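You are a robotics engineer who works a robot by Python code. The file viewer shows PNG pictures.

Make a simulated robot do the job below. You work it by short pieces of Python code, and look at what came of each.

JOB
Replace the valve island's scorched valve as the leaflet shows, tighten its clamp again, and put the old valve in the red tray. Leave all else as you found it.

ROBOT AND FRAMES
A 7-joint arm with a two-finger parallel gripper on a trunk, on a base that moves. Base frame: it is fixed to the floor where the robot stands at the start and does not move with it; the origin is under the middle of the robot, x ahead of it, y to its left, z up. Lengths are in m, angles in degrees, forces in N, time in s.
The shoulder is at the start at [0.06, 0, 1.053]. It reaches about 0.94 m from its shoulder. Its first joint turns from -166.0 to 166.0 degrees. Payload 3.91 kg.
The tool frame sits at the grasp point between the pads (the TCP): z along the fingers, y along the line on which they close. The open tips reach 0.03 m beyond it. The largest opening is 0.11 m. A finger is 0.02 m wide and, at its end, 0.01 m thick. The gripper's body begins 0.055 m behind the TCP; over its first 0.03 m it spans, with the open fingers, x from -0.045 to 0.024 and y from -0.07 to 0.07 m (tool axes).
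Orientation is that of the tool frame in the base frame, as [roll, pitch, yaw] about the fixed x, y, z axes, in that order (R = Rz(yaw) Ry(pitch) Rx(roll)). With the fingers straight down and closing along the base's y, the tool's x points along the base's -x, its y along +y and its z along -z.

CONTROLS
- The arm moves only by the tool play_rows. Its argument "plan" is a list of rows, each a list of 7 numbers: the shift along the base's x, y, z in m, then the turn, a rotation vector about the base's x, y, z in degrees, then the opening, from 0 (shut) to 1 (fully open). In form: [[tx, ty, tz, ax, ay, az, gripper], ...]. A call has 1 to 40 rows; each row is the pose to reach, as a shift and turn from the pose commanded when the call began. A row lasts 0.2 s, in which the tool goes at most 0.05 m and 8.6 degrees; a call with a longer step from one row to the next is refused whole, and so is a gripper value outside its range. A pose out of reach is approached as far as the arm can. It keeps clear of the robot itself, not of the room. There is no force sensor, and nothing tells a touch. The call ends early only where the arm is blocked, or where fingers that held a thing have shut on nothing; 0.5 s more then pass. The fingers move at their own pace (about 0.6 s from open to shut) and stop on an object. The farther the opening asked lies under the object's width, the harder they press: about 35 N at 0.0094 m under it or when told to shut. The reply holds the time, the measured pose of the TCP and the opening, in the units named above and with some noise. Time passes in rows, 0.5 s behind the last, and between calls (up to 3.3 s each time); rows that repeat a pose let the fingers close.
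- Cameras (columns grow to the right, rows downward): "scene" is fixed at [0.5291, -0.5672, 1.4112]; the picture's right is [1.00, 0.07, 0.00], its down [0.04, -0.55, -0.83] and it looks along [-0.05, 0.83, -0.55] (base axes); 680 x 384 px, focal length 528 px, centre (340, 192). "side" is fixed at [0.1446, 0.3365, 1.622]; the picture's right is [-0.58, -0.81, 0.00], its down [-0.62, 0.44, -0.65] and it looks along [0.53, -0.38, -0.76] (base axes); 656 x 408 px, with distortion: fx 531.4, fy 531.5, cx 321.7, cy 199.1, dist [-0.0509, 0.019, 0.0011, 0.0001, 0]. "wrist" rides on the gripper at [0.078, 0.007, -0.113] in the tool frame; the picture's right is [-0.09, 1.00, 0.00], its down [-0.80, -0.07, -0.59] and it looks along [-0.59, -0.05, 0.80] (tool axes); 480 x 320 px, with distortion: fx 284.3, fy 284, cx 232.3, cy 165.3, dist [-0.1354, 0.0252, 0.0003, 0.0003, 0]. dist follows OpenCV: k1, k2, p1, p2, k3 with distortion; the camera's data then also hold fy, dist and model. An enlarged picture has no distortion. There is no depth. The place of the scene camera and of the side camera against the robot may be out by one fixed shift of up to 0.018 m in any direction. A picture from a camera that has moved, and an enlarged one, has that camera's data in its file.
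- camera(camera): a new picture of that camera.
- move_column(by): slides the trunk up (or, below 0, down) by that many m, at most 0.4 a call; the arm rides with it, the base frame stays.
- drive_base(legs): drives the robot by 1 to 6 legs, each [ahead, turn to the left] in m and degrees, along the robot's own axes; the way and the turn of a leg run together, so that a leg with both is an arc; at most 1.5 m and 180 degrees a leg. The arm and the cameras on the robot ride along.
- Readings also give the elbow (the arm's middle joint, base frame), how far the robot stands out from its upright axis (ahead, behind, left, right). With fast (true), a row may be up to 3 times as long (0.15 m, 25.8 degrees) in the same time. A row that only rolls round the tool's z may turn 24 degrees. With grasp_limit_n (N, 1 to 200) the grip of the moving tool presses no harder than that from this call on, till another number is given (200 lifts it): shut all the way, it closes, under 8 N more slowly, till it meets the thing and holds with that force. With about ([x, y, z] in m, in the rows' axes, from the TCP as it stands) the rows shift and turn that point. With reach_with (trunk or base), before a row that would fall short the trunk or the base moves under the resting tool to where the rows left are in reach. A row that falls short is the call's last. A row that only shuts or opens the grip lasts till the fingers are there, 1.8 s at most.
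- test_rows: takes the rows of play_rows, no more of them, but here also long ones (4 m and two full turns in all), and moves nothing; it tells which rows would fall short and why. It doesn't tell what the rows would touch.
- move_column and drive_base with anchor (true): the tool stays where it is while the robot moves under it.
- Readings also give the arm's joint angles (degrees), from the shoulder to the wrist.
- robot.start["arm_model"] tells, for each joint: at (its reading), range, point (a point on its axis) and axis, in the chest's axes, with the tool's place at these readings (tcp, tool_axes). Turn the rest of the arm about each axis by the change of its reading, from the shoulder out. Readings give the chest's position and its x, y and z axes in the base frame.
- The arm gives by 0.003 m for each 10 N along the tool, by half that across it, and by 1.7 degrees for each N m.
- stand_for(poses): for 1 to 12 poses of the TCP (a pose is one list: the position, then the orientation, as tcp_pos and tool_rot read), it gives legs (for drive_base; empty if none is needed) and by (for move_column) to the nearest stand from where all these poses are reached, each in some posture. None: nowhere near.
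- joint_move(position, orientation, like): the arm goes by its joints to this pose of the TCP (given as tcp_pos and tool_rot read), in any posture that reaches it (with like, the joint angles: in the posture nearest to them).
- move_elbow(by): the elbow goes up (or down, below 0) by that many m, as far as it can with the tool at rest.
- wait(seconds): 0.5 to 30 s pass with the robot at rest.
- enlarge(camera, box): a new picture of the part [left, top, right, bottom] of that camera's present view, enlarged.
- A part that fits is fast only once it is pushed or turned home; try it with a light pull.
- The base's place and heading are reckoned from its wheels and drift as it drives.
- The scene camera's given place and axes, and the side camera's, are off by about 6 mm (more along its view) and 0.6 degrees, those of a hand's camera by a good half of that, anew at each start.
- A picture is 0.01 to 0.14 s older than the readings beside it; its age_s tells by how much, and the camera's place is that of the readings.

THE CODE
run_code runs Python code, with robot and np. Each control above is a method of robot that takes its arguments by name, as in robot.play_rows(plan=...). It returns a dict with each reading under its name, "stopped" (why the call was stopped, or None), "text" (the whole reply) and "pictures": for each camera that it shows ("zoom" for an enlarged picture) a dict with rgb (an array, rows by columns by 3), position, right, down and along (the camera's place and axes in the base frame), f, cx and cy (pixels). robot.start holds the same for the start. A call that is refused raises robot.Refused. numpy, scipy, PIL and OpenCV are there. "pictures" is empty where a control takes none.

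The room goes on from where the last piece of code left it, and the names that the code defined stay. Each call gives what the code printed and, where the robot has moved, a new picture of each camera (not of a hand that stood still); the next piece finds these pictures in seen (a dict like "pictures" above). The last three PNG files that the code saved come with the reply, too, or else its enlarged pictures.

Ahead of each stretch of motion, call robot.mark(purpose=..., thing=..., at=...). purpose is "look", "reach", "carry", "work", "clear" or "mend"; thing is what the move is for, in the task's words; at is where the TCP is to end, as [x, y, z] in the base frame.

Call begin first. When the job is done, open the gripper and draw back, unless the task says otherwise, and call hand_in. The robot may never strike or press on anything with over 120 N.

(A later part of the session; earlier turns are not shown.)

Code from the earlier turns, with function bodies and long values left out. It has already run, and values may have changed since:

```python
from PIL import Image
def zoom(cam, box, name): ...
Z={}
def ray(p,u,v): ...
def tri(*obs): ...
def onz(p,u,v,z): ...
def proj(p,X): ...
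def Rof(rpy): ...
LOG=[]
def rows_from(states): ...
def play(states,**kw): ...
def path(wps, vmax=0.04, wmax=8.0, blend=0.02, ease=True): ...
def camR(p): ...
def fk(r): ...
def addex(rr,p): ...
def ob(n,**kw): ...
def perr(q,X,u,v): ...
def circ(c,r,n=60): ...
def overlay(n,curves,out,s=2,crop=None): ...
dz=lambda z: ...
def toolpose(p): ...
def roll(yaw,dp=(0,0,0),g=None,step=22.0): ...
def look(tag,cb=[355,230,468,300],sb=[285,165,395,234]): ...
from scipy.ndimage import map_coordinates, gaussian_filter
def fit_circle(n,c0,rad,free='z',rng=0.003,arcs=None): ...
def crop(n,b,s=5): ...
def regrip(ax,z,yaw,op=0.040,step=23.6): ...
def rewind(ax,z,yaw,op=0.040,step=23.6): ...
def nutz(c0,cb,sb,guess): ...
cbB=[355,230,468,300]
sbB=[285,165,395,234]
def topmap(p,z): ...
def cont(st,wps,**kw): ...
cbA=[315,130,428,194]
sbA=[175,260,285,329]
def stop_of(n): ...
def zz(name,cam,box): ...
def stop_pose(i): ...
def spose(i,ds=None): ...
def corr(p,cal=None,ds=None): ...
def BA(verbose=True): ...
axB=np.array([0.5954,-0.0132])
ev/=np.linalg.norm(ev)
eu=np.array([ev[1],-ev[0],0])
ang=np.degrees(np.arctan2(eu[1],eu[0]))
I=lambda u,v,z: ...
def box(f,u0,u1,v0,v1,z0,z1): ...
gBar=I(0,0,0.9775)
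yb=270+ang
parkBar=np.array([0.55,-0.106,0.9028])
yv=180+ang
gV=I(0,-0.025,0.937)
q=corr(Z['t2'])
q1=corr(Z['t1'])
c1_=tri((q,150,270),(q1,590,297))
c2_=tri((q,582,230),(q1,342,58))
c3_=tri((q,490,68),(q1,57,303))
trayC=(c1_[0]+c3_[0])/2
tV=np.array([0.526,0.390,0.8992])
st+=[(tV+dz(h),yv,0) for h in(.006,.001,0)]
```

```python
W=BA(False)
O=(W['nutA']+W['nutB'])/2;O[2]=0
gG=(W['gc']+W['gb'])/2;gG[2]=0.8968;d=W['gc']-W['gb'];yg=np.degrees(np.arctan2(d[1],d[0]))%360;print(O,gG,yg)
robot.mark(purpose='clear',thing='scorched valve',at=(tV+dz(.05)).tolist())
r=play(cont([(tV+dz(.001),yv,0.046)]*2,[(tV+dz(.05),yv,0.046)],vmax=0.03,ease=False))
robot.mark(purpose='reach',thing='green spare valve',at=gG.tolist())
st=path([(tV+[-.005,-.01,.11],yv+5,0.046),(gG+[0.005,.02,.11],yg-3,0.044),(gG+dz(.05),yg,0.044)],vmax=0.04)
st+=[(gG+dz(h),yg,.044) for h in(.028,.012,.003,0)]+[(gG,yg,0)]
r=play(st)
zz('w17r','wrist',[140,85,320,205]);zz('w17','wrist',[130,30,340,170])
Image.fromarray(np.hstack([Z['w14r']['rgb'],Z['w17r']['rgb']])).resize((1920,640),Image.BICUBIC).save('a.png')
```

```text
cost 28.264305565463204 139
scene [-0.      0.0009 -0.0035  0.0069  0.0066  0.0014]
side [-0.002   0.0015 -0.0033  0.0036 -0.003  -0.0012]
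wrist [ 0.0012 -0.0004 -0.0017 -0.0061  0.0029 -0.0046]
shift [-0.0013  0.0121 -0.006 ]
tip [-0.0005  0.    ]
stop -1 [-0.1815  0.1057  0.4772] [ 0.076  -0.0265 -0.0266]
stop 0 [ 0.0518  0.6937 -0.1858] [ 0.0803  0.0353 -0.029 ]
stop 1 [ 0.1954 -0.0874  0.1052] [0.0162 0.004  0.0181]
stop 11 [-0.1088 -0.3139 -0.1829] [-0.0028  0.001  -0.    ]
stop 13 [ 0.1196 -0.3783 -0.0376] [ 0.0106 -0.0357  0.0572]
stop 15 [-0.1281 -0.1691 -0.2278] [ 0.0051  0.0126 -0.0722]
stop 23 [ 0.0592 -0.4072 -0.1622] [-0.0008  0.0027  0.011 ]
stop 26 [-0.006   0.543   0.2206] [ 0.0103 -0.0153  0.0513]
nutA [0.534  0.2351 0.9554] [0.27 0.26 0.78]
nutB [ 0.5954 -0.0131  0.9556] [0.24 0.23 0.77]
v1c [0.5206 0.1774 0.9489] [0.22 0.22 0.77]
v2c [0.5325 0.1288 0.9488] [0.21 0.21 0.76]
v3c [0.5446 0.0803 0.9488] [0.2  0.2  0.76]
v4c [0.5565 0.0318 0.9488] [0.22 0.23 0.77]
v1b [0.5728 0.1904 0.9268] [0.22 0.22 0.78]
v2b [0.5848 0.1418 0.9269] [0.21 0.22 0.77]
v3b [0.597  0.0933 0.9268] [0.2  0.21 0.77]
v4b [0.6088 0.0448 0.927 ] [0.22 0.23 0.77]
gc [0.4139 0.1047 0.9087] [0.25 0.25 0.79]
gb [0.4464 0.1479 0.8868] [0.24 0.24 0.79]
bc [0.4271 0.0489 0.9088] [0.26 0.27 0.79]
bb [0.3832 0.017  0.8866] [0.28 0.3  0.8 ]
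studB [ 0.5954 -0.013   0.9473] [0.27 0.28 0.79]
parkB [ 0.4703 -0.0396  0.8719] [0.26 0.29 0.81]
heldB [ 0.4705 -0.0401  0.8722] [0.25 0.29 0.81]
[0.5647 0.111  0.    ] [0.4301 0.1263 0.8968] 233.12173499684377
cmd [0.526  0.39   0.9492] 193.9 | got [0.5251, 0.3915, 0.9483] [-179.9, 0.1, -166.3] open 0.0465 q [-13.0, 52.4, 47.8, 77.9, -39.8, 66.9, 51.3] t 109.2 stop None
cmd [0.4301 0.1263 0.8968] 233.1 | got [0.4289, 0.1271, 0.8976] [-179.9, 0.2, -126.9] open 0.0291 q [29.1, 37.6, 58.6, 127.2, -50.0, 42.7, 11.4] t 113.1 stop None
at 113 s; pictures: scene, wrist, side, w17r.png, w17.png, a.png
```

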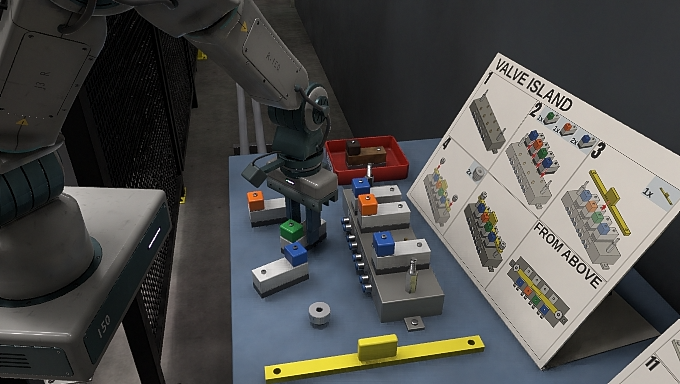

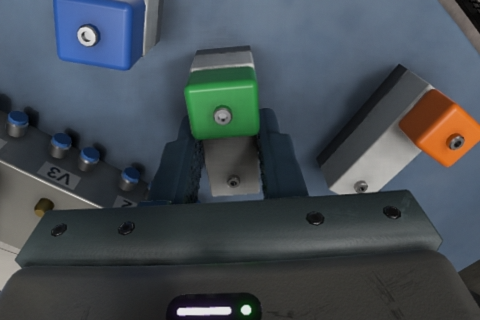

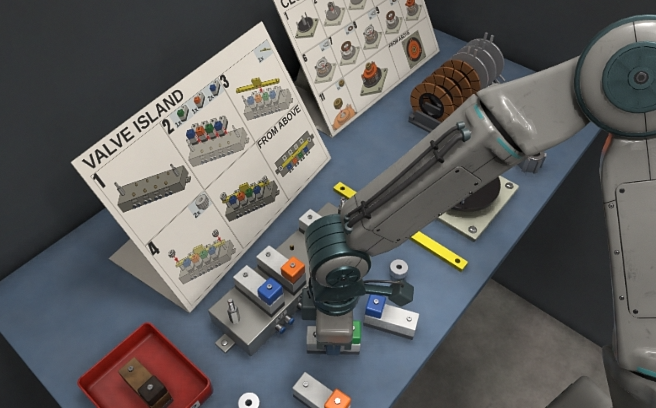

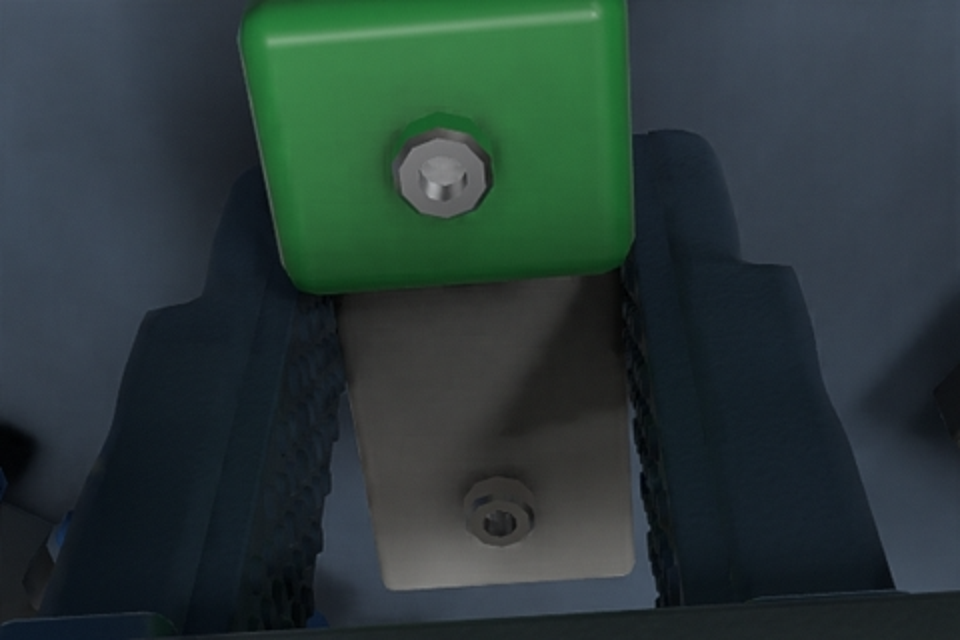

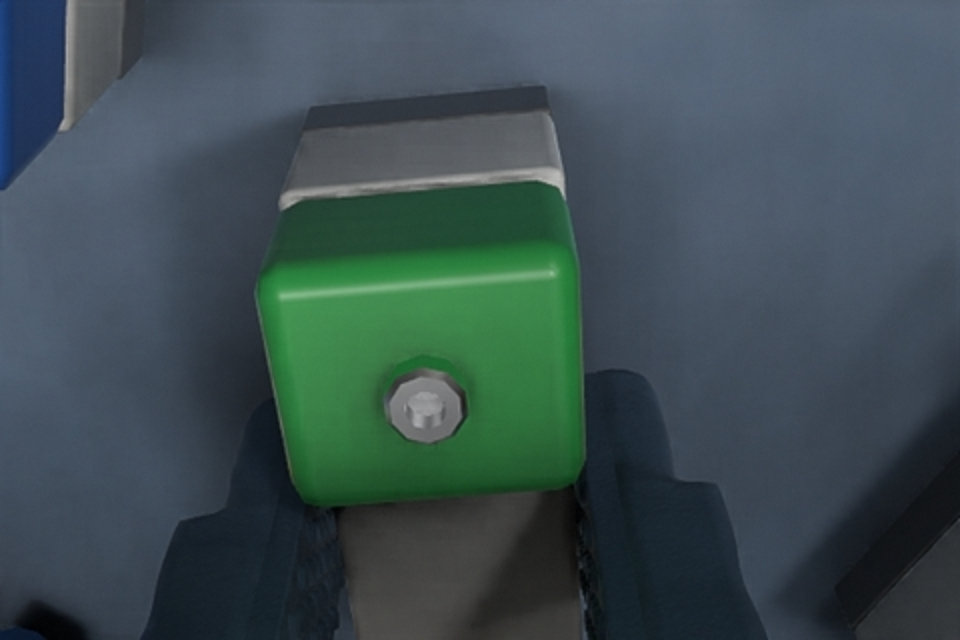

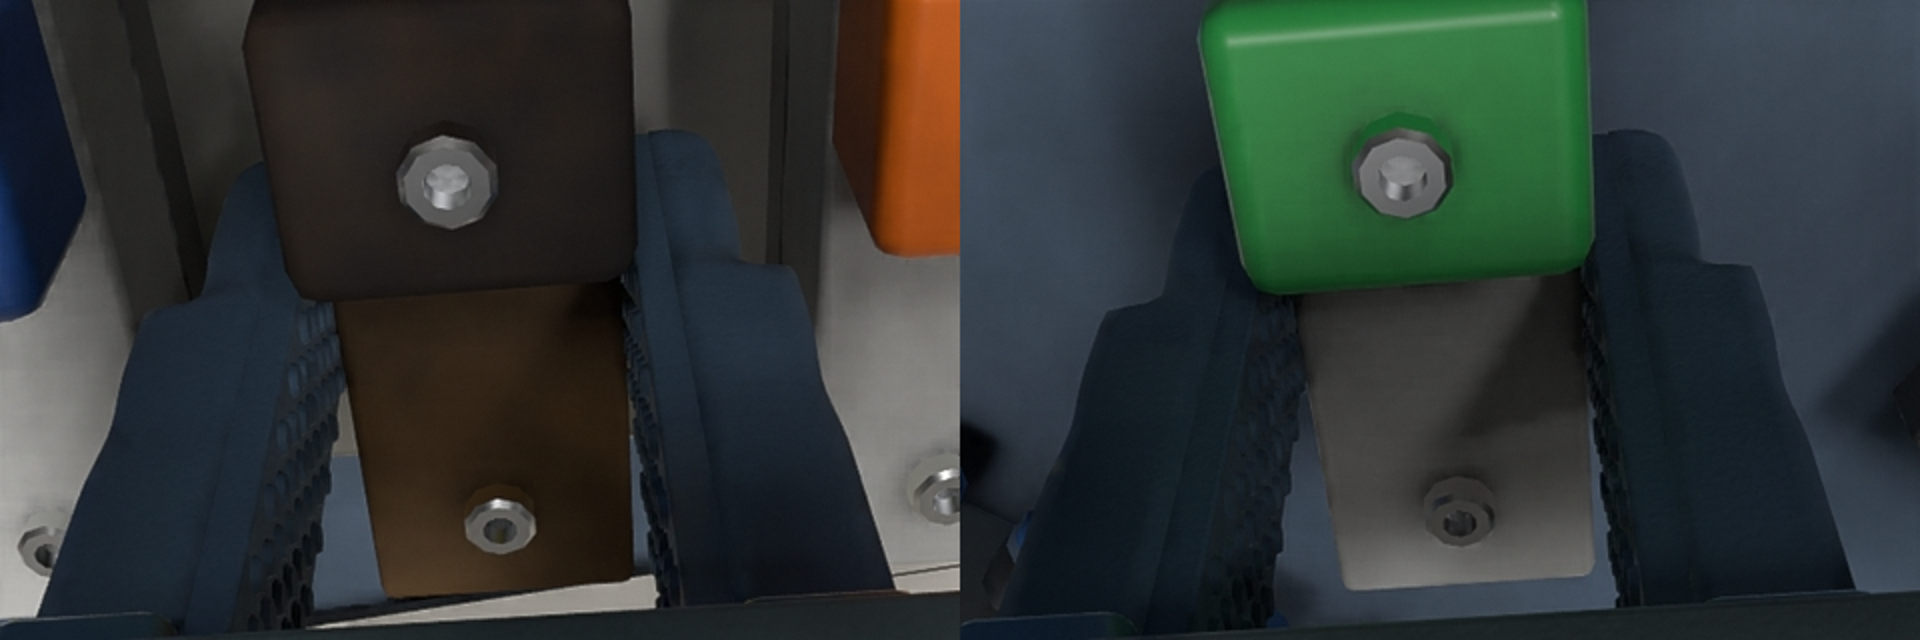

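```python
pV=I(0.0005,-0.025,0.937);yv2=yv-0.3
robot.mark(purpose='carry',thing='green spare valve',at=pV.tolist())
st=[(gG+dz(.006),yg,0),(gG+dz(.022),yg,0)]
st=cont(st,[(gG+[0.01,0,.115],yg-10,0),(pV+dz(.085)-eu*.015,yv2,0),(pV+dz(.06),yv2,0)],vmax=0.035)
st+=[(pV+dz(h),yv2,0) for h in(.042,.026,.016)]
r=play(st)
zz('w18','wrist',[170,60,380,200]);zz('c18','scene',[335,185,448,249]);zz('s18','side',[255,215,365,284])
```

```text
cmd [0.5712 0.0869 0.953 ] 193.6 | got [0.5718, 0.0873, 0.9532] [-179.9, -0.2, -166.5] open 0.0291 q [26.4, 42.1, 51.9, 99.5, -38.5, 58.1, 26.4] t 116.5 stop None
at 116 s; pictures: scene, wrist, side, w18.png, c18.png, s18.png
```

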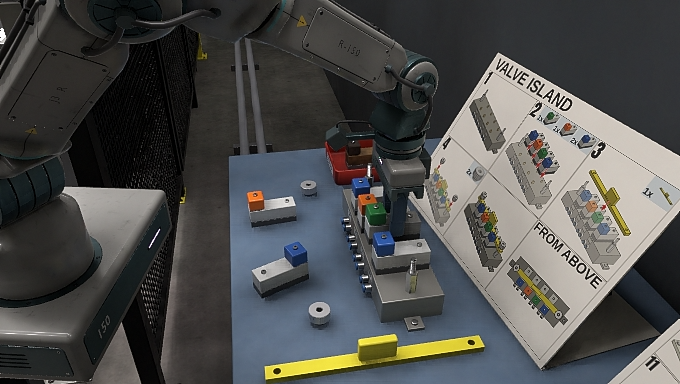

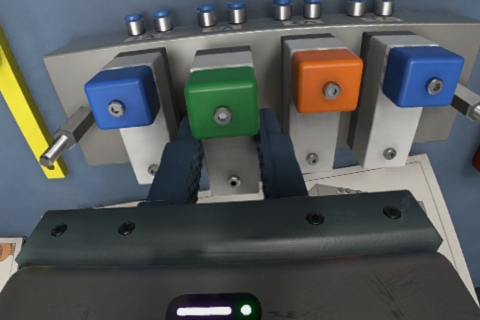

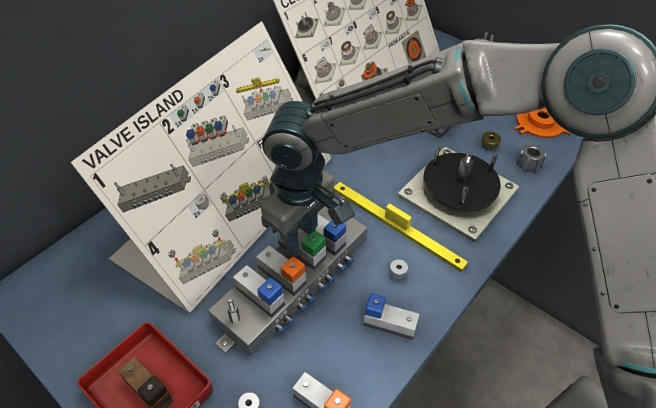

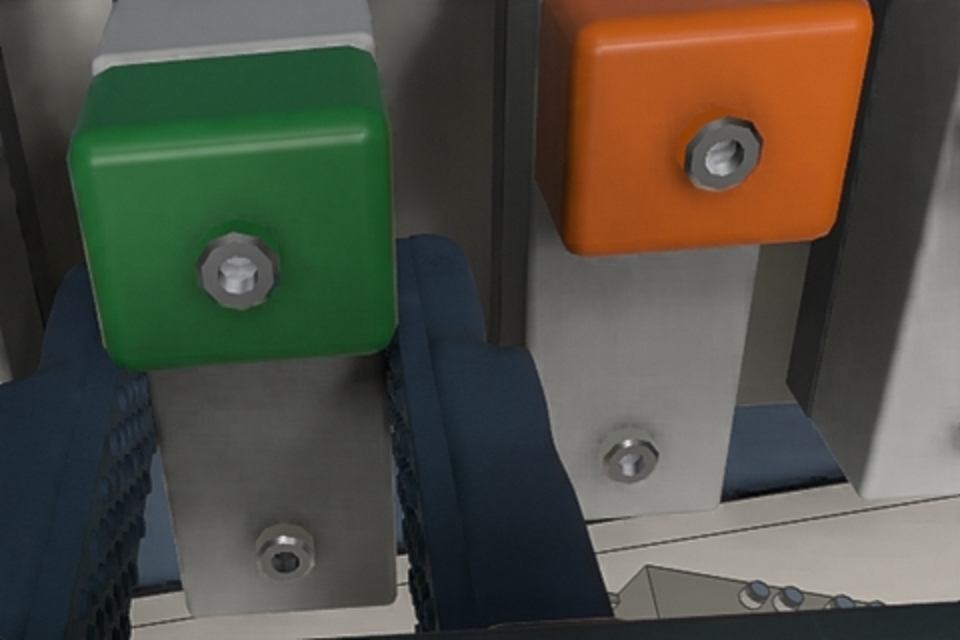

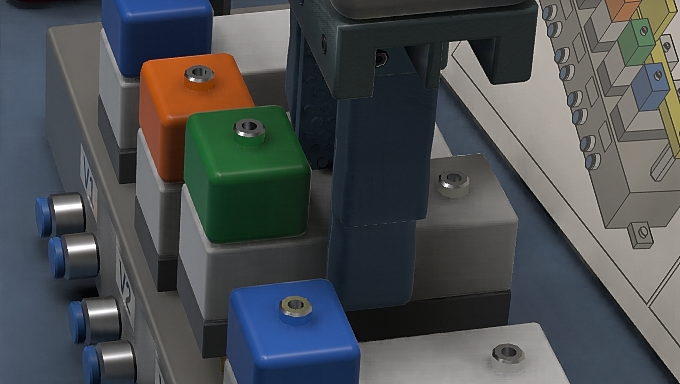

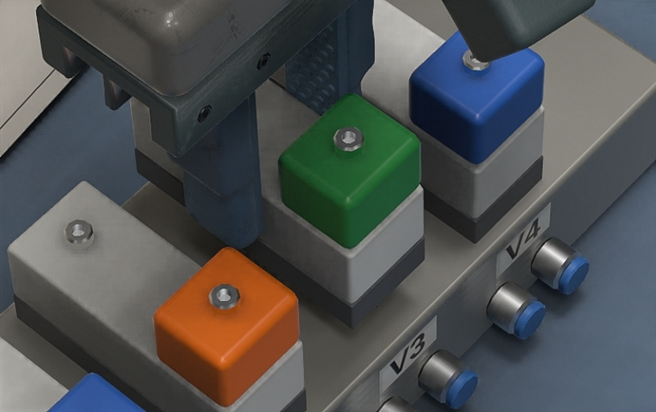

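```python
def isl(X): return np.round([(X-O)@eu*1000,(X-O)@ev*1000,X[2]*1000],2)
def T(*a): 
    X,e=tri(*[(corr(Z[n]),u*(.5 if Z[n]['cam']=='wrist' else 1),v*(.5 if Z[n]['cam']=='wrist' else 1)) for n,u,v in a]);return X
gc_=T(('c18',249,126.5),('s18',348,137.5));print('coil',isl(gc_),'v2c',isl(T(('c18',199,72),('s18',225,295))))
q=corr(Z['w18'])
print('wrist',isl(onz(q,238/2,273/2,gc_[2])),isl(onz(q,285/2,558/2,gc_[2]-.022)),isl(onz(q,724/2,155/2,.9488)),isl(onz(q,631/2,461/2,.9269)))
print('scene back',isl(onz(corr(Z['c18']),454,179,gc_[2]-.022)))
```

```text
coil [-26.15 -23.72 964.67] v2c [-27.04  24.91 948.83]
wrist [-25.7  -24.37 964.67] [ 27.53 -24.64 942.67] [-26.43  24.41 948.8 ] [ 27.28  24.29 926.9 ]
scene back [ 27.42 -24.78 942.67]
at 116 s; pictures: none, as the robot has not moved
```

```python
pV=I(0.0,-0.0258,0.937);yv2=yv+0.05
robot.mark(purpose='work',thing='green spare valve',at=pV.tolist())
r=play([(pV+dz(h),yv2,0) for h in(.013,.010,.007,.004,.001,-.002,-.0045)])
zz('w19','wrist',[170,60,380,200]);zz('c19','scene',[335,185,448,249]);zz('s19','side',[255,215,365,284])
```

```text
cmd [0.5709 0.086  0.9325] 194.0 | got [0.5713, 0.0865, 0.9374] [180.0, 0.1, -166.0] open 0.0291 q [25.8, 43.2, 50.6, 100.4, -39.7, 55.9, 26.6] t 118.0 stop None
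at 118 s; pictures: scene, wrist, side, w19.png, c19.png, s19.png
```

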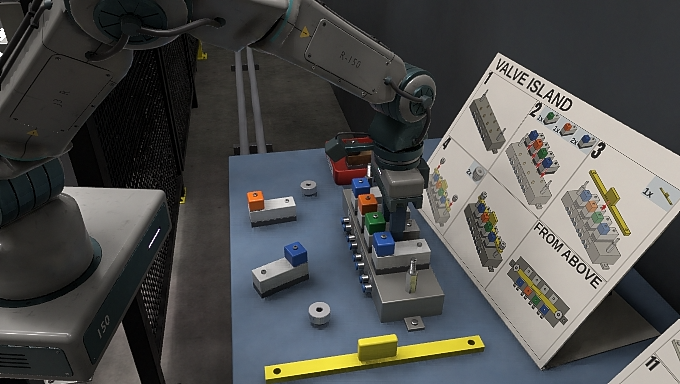

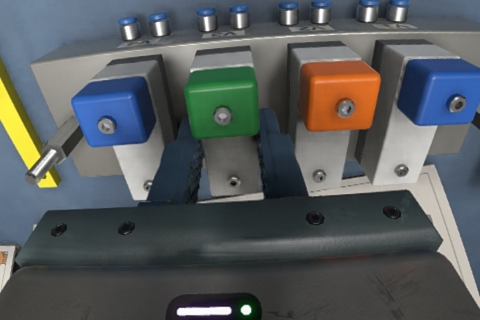

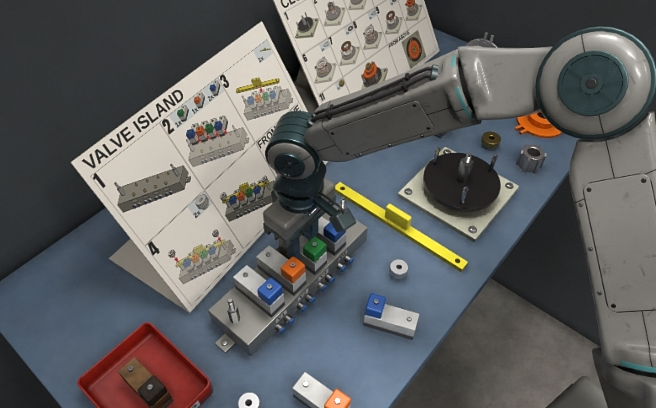

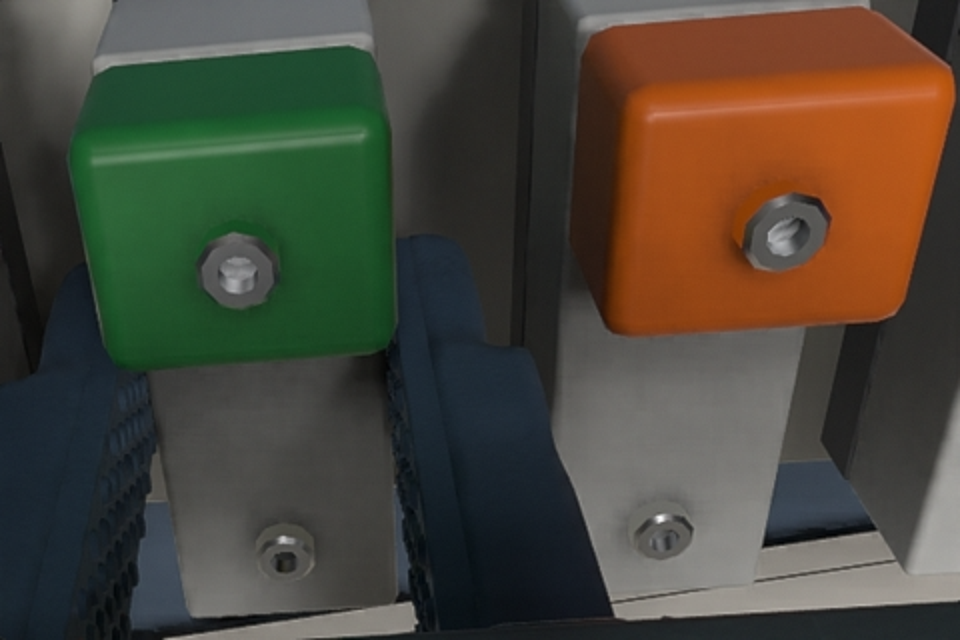

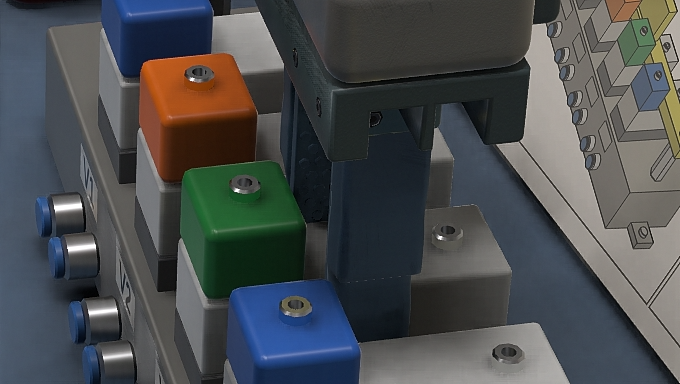

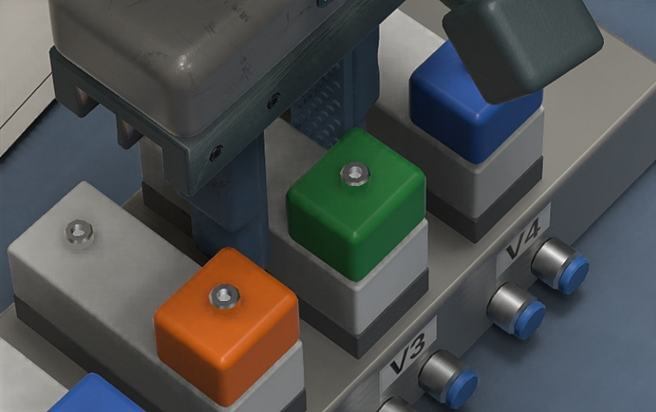

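```python
print('green',isl(T(('c19',244.5,182.5),('s19',355,173))),'old',isl(W['v3c']),'old gripped',isl(T(('c_14',244.5,179.5),('s_14',351,174.5))))
zz('cb1','scene',[255,330,368,384]);zz('cb2','scene',[385,315,498,379]);zz('sb','side',[325,175,485,275])
```

```text
green [-27.05 -25.04 948.77] old [-26.9  -24.95 948.82] old gripped [-26.71 -23.92 948.89]
at 118 s; pictures: cb1.png, cb2.png, sb.png
```

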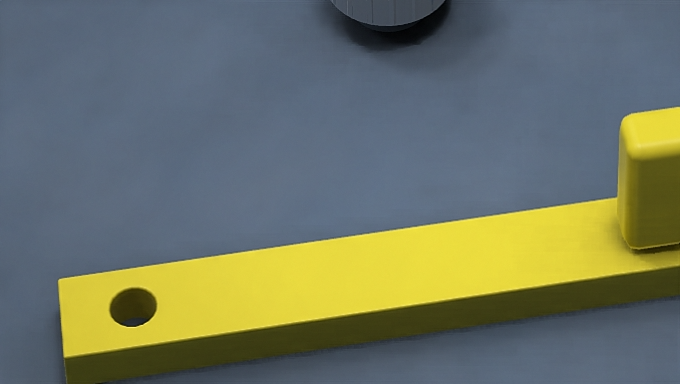

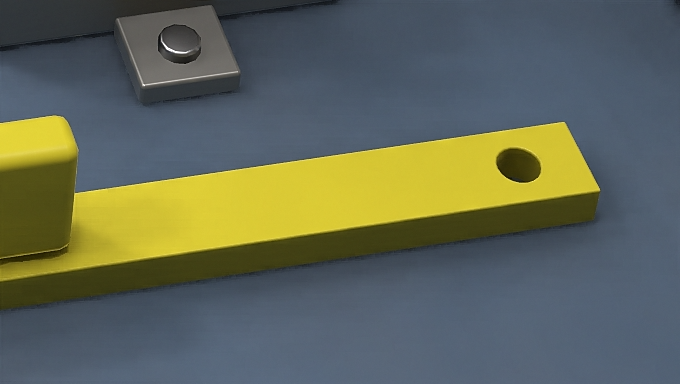

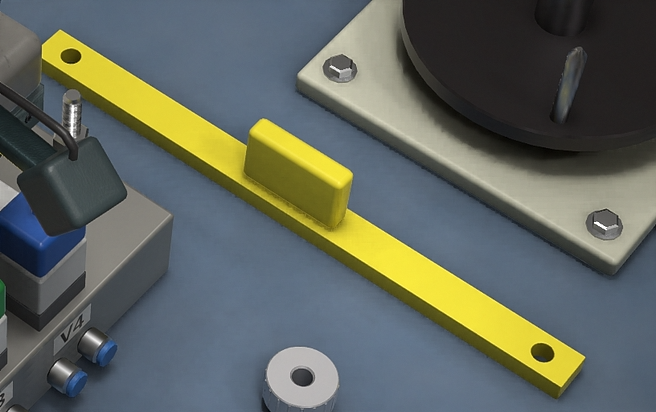

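```python
hB=T(('cb1',133,307.5),('sb',542,352.5));hA=T(('cb2',519,165),('sb',71,56.5));cB=(hA+hB)/2;d=hB-hA;ybar=np.degrees(np.arctan2(d[1],d[0]))%360
print(hA,hB,cB,ybar,np.linalg.norm(d))
robot.mark(purpose='clear',thing='green spare valve',at=(pV+dz(.05)).tolist())
pV2=I(0,-0.0254,0.937)
r=play([(pV2,yv2,0.037)]*2+[(pV2+dz(h),yv2,0.037) for h in(.008,.025,.05)])
gP=np.r_[cB[:2],0.9033]
robot.mark(purpose='reach',thing='clamp bar',at=gP.tolist())
st=path([(pV2+dz(.075)-ev*.01,ybar,0.036),(np.r_[gP[:2],1.0]+ev*.015,ybar,0.034),(gP+dz(.035),ybar,0.032)],vmax=0.04)
st+=[(gP+dz(h),ybar,.032) for h in(.014,.003,0)]+[(gP,ybar,0)]
r=play(st)
zz('w20','wrist',[160,90,310,190])
Image.fromarray(np.hstack([Z['w_12']['rgb'],Z['w20']['rgb']])).resize((1920,640),Image.BICUBIC).save('a.png')
if not r['stopped'] and 0.009<r['opening']<0.013:
    robot.mark(purpose='carry',thing='clamp bar',at=gBar.tolist())
    st=[(gP+dz(.006),ybar,0),(gP+dz(.022),ybar,0)]
    st=cont(st,[(gP+dz(.085),ybar,0),(gP+dz(.125),ybar+2,0),(gBar+dz(.055),yb,0),(gBar+dz(.036),yb,0)],vmax=0.03)
    st+=[(gBar+dz(.028),yb,0)]
    r=play(st)
    zz('c21B','scene',[355,215,468,279]);zz('c21A','scene',cbA);zz('s21A','side',sbA);zz('s21B','side',sbB)
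    Image.fromarray(np.hstack([Z['c21A']['rgb'],Z['c21B']['rgb']])).save('b.png');Image.fromarray(np.hstack([Z['s21A']['rgb'],Z['s21B']['rgb']])).save('c.png')
    Image.fromarray(np.hstack([Z['w_12']['rgb'],Z['w20']['rgb']])).resize((1920,640),Image.BICUBIC).save('a.png')
```

```text
[ 0.6746 -0.0749  0.8595] [ 0.426  -0.1356  0.8592] [ 0.5503 -0.1052  0.8594] 193.71124122752133 0.2558405837319259
cmd [0.5708 0.0863 0.987 ] 194.0 | got [0.5702, 0.0859, 0.9868] [180.0, 0.1, -166.0] open 0.0372 q [28.3, 39.5, 54.5, 98.3, -36.1, 61.3, 24.1] t 119.5 stop None
cmd [ 0.5503 -0.1052  0.9033] 193.7 | got [0.5497, -0.1055, 0.904] [179.7, -0.1, -166.4] open 0.0113 q [48.1, 44.8, 49.7, 105.0, -43.1, 51.4, 8.6] t 122.6 stop None
cmd [0.5647 0.1111 1.0055] 283.9 | got [0.5649, 0.1122, 1.0061] [179.8, -0.1, -76.3] open 0.0113 q [33.4, 49.0, 72.5, 97.1, -49.1, 72.2, -53.3] t 127.1 stop None
at 127 s; pictures: scene, wrist, side, b.png, c.png, a.png
```

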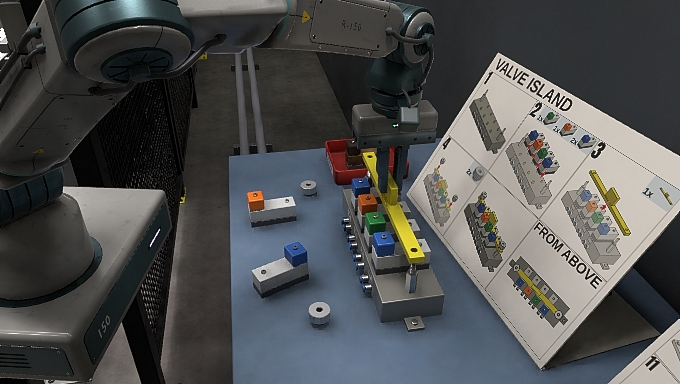

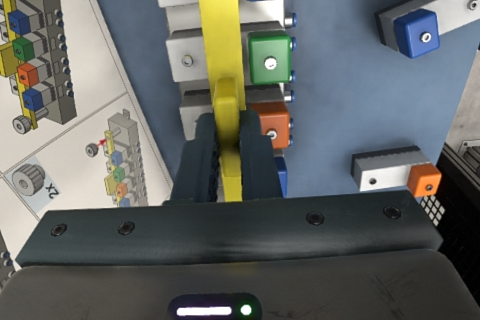

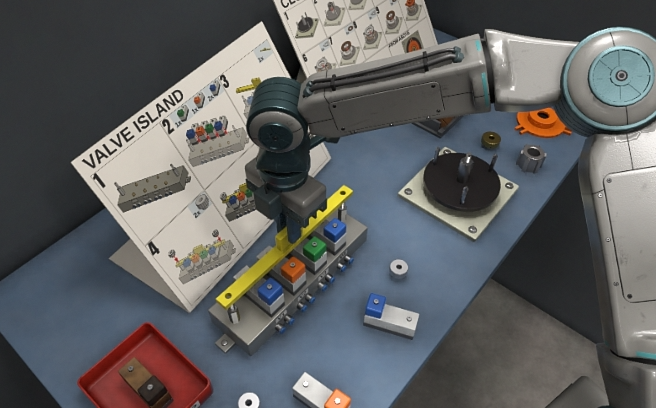

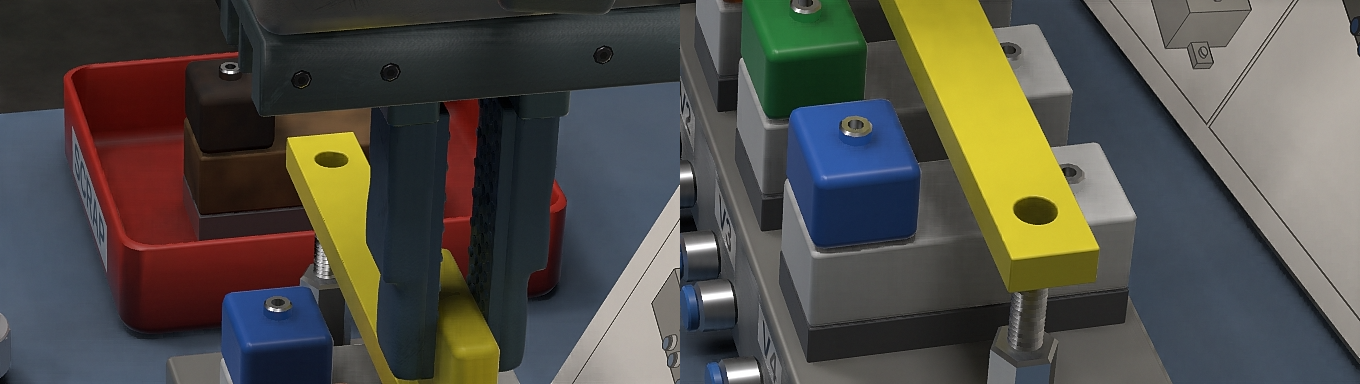

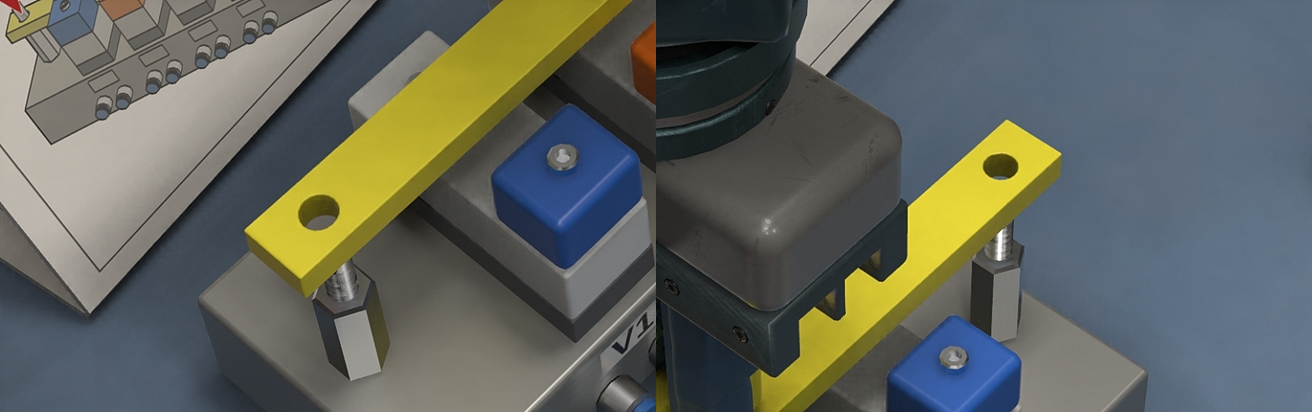

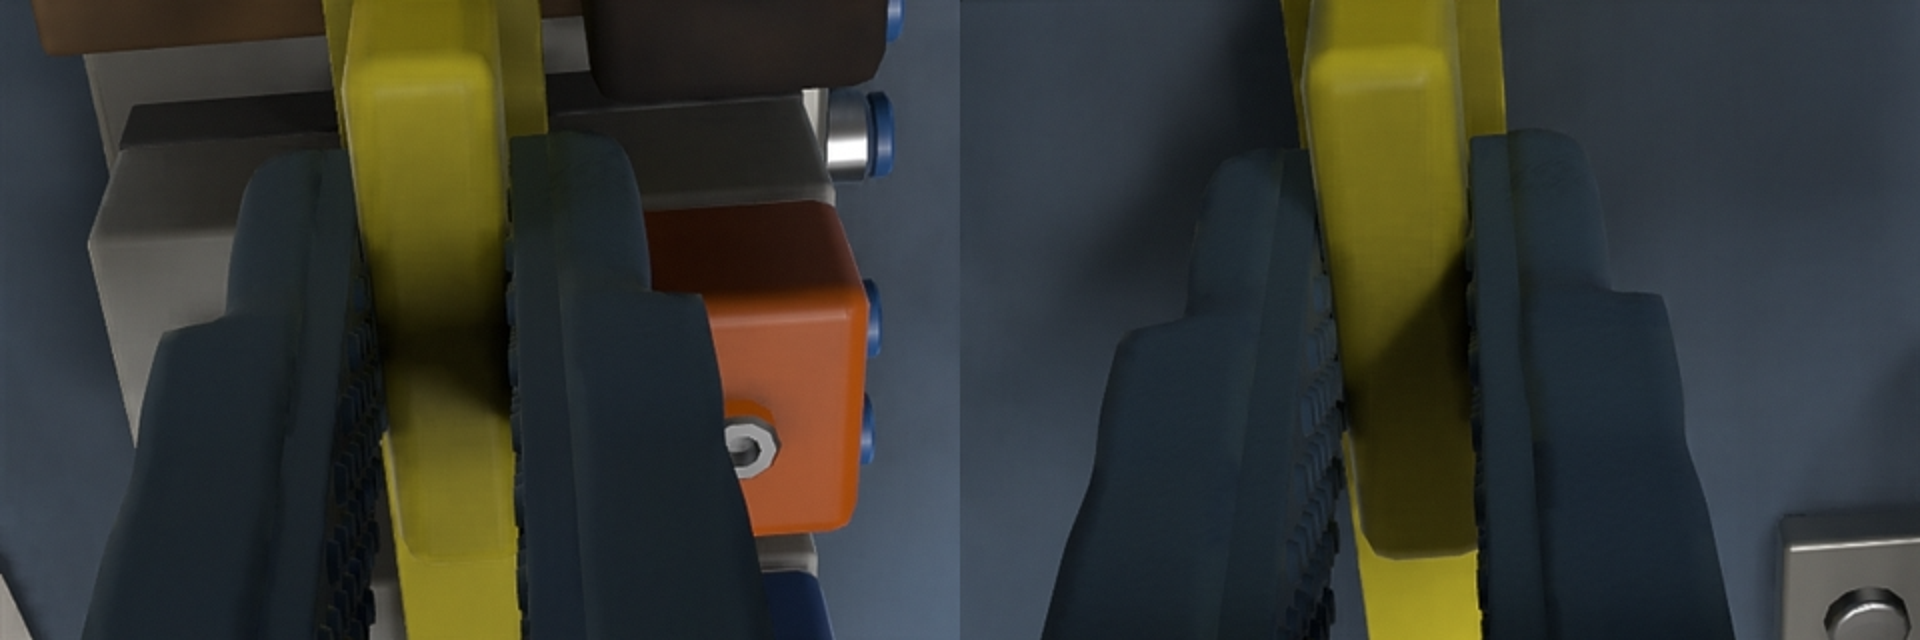

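```python
hA=T(('c21A',331,159.5),('s21A',319,212));hB=T(('c21B',1035.5-680,211),('s21B',1000.5-656,166.5))
print(isl(hA),isl(hB),isl(W['nutA']),isl(W['nutB']))
```

```text
[  0.36 128.8  961.02] [  -0.19 -127.09  961.04] [  0.   127.89 955.39] [  -0.   -127.89  955.56]
at 127 s; pictures: none, as the robot has not moved
```

```python
pB=gBar-ev*0.0008-eu*0.0001;yb2=yb+0.1
robot.mark(purpose='carry',thing='clamp bar',at=pB.tolist())
r=play([(pB+dz(h),yb2,0) for h in(.026,.023,.020,.016,.010,.004,0,-.001)])
def both(tag):
    zz('c%sB'%tag,'scene',cbB);zz('c%sA'%tag,'scene',cbA);zz('s%sA'%tag,'side',sbA);zz('s%sB'%tag,'side',sbB)
    Image.fromarray(np.hstack([Z['c%sA'%tag]['rgb'],Z['c%sB'%tag]['rgb']])).save('b.png');Image.fromarray(np.hstack([Z['s%sA'%tag]['rgb'],Z['s%sB'%tag]['rgb']])).save('c.png')
both('22')
zz('c22p','scene',[265,165,378,229])
```

```text
cmd [0.5648 0.1103 0.9765] 284.0 | got [0.5649, 0.1118, 0.978] [179.9, -0.1, -76.0] open 0.0113 q [33.0, 51.3, 71.1, 98.7, -51.9, 70.0, -52.0] t 129.1 stop None
at 129 s; pictures: scene, wrist, side, b.png, c.png, c22p.png
```

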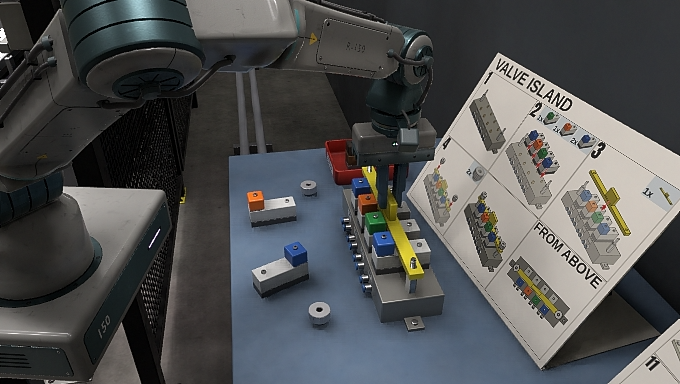

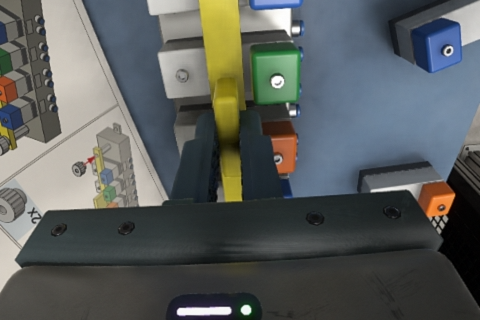

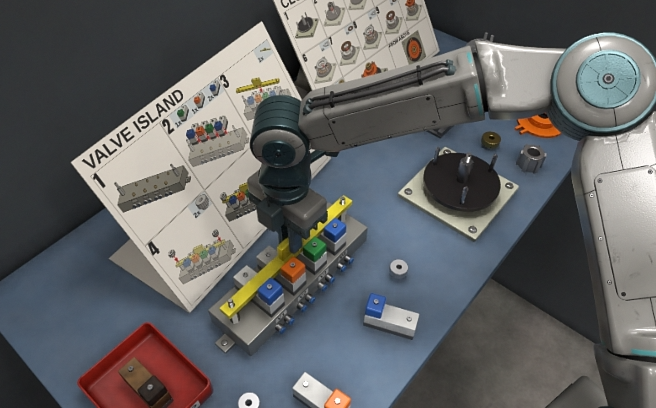

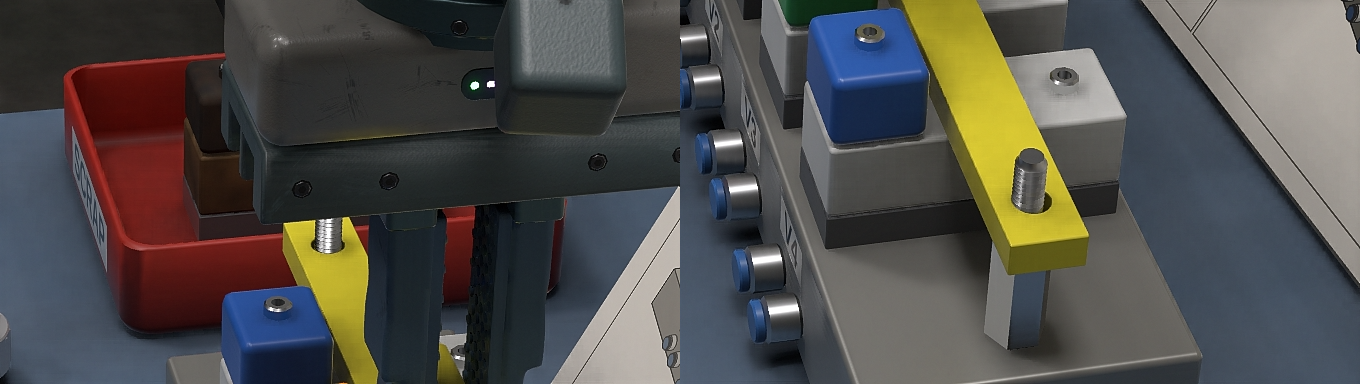

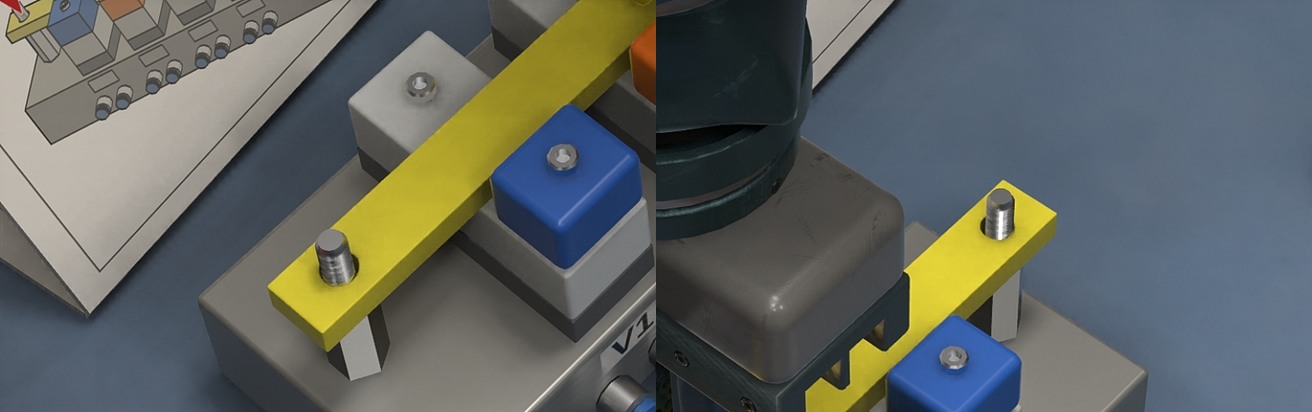

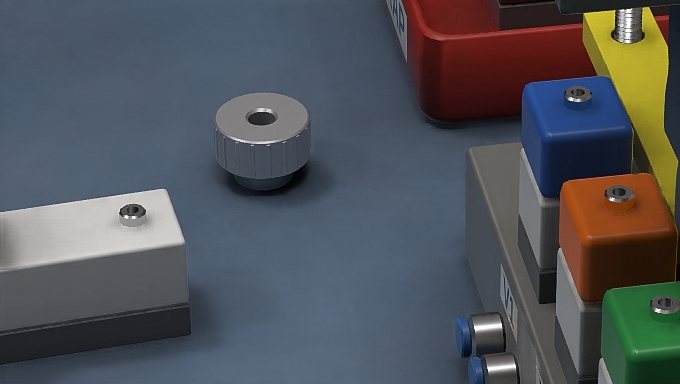

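```python
robot.mark(purpose='clear',thing='clamp bar',at=(pB+dz(.035)).tolist())
r=play([(pB,yb2,0.032)]*2+[(pB+dz(.012),yb2,0.036),(pB+dz(.035),yb2,0.044)])
gN=np.r_[W['parkB'][:2],0.8850]
robot.mark(purpose='reach',thing='clamp nut at the V4 end',at=gN.tolist())
st=path([(pB+[-.02,-.025,.045],290,0.046),(np.r_[gN[:2]+[.004,.006],0.99],312,0.046),(gN+dz(.03),320,0.046)],vmax=0.04)
st+=[(gN+dz(h),320,.046) for h in(.012,.003,0)]+[(gN,320,0)]
r=play(st)
if not r['stopped'] and 0.027<r['opening']<0.031:
    hov=np.r_[axB,0.9865]
    robot.mark(purpose='carry',thing='clamp nut at the V4 end',at=[*axB.tolist(),0.9735])
    st=[(gN+dz(.006),320,0),(gN+dz(.022),320,0)]
    st=cont(st,[(gN+[.004,0,.095],335,0),(hov+[-.03,-.008,.028],360,0),(hov+dz(.015),365,0)],vmax=0.035)
    st+=[(hov+dz(.005),365,0),(hov,365,0)]
    r=play(st)
look('_23',[355,215,468,279],sbB)
```

```text
cmd [0.5648 0.1103 1.0125] 284.0 | got [0.5651, 0.1092, 1.0132] [179.9, -0.1, -76.0] open 0.0445 q [33.8, 48.7, 73.1, 96.5, -48.8, 73.2, -54.2] t 131.1 stop None
cmd [ 0.4703 -0.0396  0.885 ] 320.0 | got [0.4716, -0.0401, 0.8846] [-180.0, 0.2, -40.0] open 0.029 q [60.8, 58.3, 74.8, 123.2, -68.7, 61.6, -87.4] t 134.1 stop None
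cmd [ 0.5954 -0.0132  0.9865] 365.0 | got [0.5957, -0.0143, 0.9867] [-179.9, 0.2, 4.8] open 0.029 q [47.8, 63.7, 84.1, 93.9, -63.7, 83.1, -141.8] t 137.0 stop None
campose [ 0.5969 -0.0132  0.9881] [-179.9492    0.2383    4.981 ] minus cmd [ 1.5107 -0.0397  1.6316]
at 137 s; pictures: scene, wrist, side, w_23.png, c_23.png, s_23.png
```

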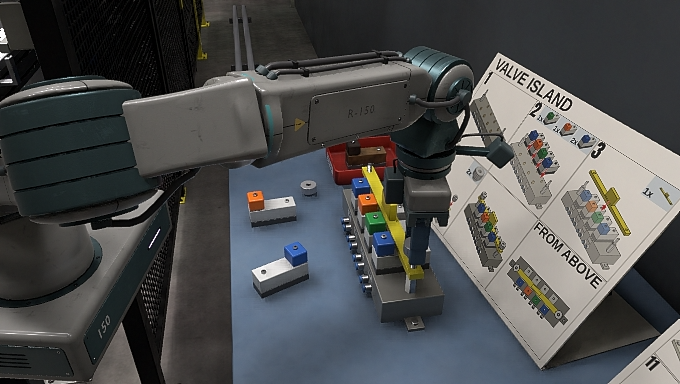

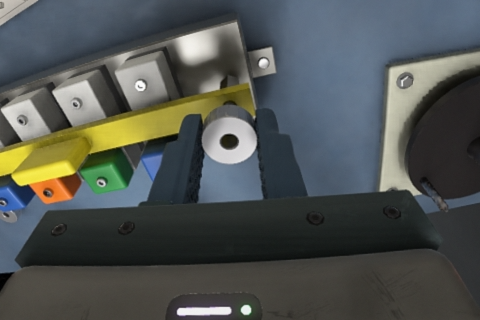

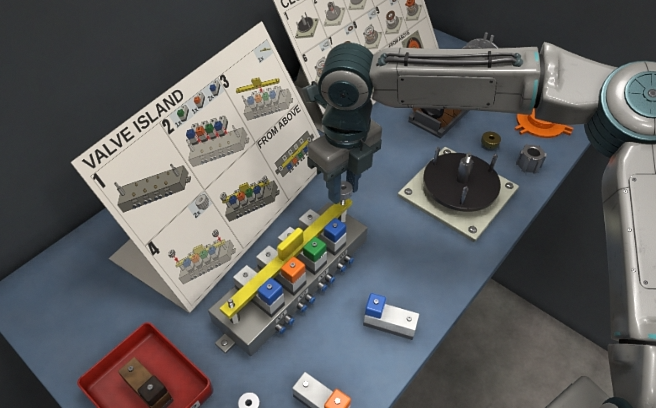

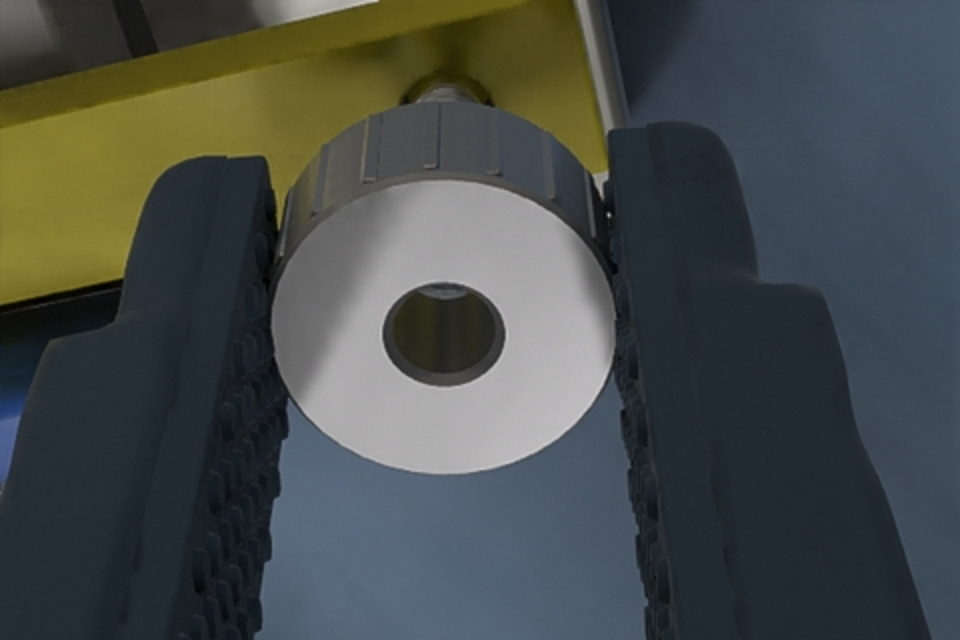

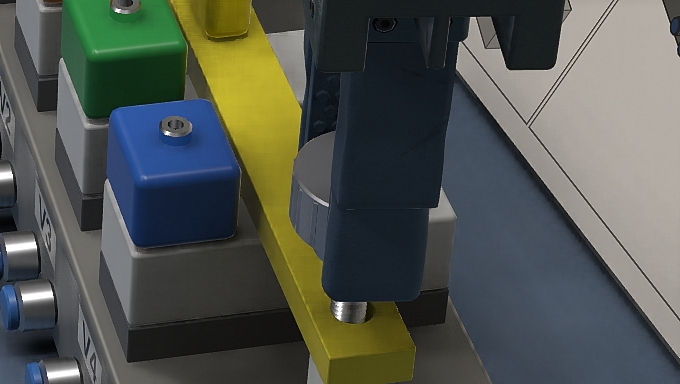

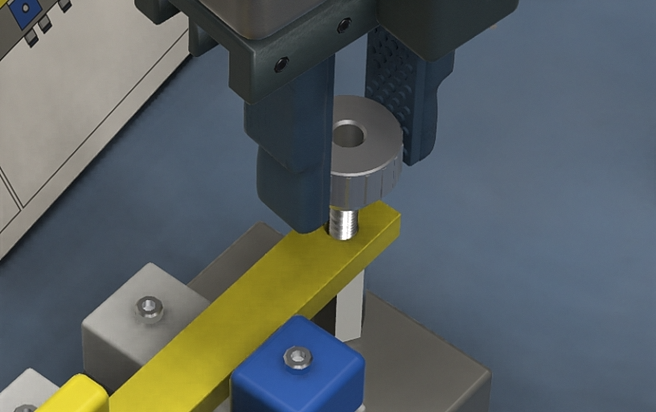

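```python
from scipy.optimize import minimize
def fit_nut(names,c0,rng=0.002):
    data=[(corr(Z[n]),gaussian_filter(Z[n]['rgb'].astype(float),(0.8,0.8,0))) for n in names]
    a=np.linspace(0,2*np.pi,90,endpoint=False);d=np.stack([np.cos(a),np.sin(a),0*a],1)
    def score(c):
        s=0
        for p,g in data:
            for rad,dzz,w in[(0.0146,0,1),(0.0044,-0.0008,.5)]:
                u1=proj(p,c+dz(dzz)+d*(rad-0.0003))-.5;u2=proj(p,c+dz(dzz)+d*(rad+0.0003))-.5
                df=np.stack([map_coordinates(g[...,k],u1.T[::-1],order=1)-map_coordinates(g[...,k],u2.T[::-1],order=1) for k in range(3)],1)
                s+=w*np.sqrt(np.linalg.norm(df,axis=1)).mean()
        return -s
    gr=np.linspace(-rng,rng,9);best=min(((score(c0+[x,y,z]),x,y,z) for x in gr for y in gr for z in gr))
    x0=np.array(best[1:])*1000
    s=minimize(lambda x:score(c0+x/1000),x0,method='Nelder-Mead',options={'initial_simplex':np.vstack([x0,x0+.3*np.eye(3)]),'xatol':.01})
    return c0+s.x/1000
refB=fit_nut(['c1','s2'],W['nutB']);refA=fit_nut(['c2','s1'],W['nutA']);print(refB,refA)
print((fit_nut(['c_23','s_23'],W['nutB']+dz(.018))-refB)*1000,(onz(corr(Z['s_23']),347.5,133.5,.9735)-W['nutB'])*1000)
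print(LOG[-1][1]['text'])
```

```text
[ 0.5955 -0.0132  0.9555] [0.534  0.2352 0.9553]
[-0.0632 -0.25   17.9818] [ 0.2503 -0.2852 17.9423]
time: 137.0
tcp_pos: [0.5957, -0.0143, 0.9867]
tool_rot: [-179.9, 0.2, 4.8]
opening: 0.029
joint angles: [47.8, 63.7, 84.1, 93.9, -63.7, 83.1, -141.8]
elbow: [0.3206, -0.228, 1.2186]
joints allow a turn about the tool's z of: [360.0, -30.0]
trunk travel left (down, up): [-0.498, 0.112]
robot x, y, heading: [-0.0029, -0.0032, -0.2]
stands out: [0.699, 0.25, 0.258, 0.312]
chest position: [-0.0004, -0.0002, 1.0531]
chest axes: [[1.0, 0.0, 0.0], [0.0, 1.0, 0.0], [0.0, 0.0, 1.0]]
at 137 s; pictures: none, as the robot has not moved
```

```python
axB=np.array([0.5954,-0.0130])
r=play([(np.r_[axB,z],365,0) for z in(.9835,.981,.978,.9745,.9715)])
def nutpos(ref,cb,sb,h):
    zz('ct','scene',cb);zz('st','side',sb)
    e=(fit_nut(['ct','st'],ref+dz(h))-ref)*1000;print('   nut vs seat (mm)',np.round(e,2));return e
e=nutpos(refB,cbB,sbB,.0055)
if e[2]<6.5 and not r['stopped']:
    robot.mark(purpose='work',thing='clamp nut at the V4 end',at=[*axB.tolist(),0.9685])
    r=play(roll(10,(0,0,-0.00125),step=23.7))
    e=nutpos(refB,cbB,sbB,.004)
look('_24')
```

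```text
cmd [ 0.5954 -0.013   0.9715] 365.0 | got [0.5952, -0.0136, 0.9746] [-179.9, 0.2, 4.9] open 0.029 q [47.6, 64.4, 83.0, 94.5, -64.6, 81.9, -141.4] t 138.3 stop None
   nut vs seat (mm) [-0.18 -0.02  5.11]
cmd [ 0.5954 -0.013   0.9703] 10.0 | got [0.5949, -0.0141, 0.9722] [-180.0, -0.1, 10.0] open 0.029 q [7.0, 32.0, 7.5, 94.8, -4.9, 53.6, 172.3] t 141.7 stop None
   nut vs seat (mm) [-0.32 -0.31  3.69]
campose [ 0.5969 -0.0136  0.9723] [179.9868   0.1711   9.9937] minus cmd [ 1.5412 -0.6266  2.0818]
at 142 s; pictures: scene, wrist, side, w_24.png, c_24.png, s_24.png
```

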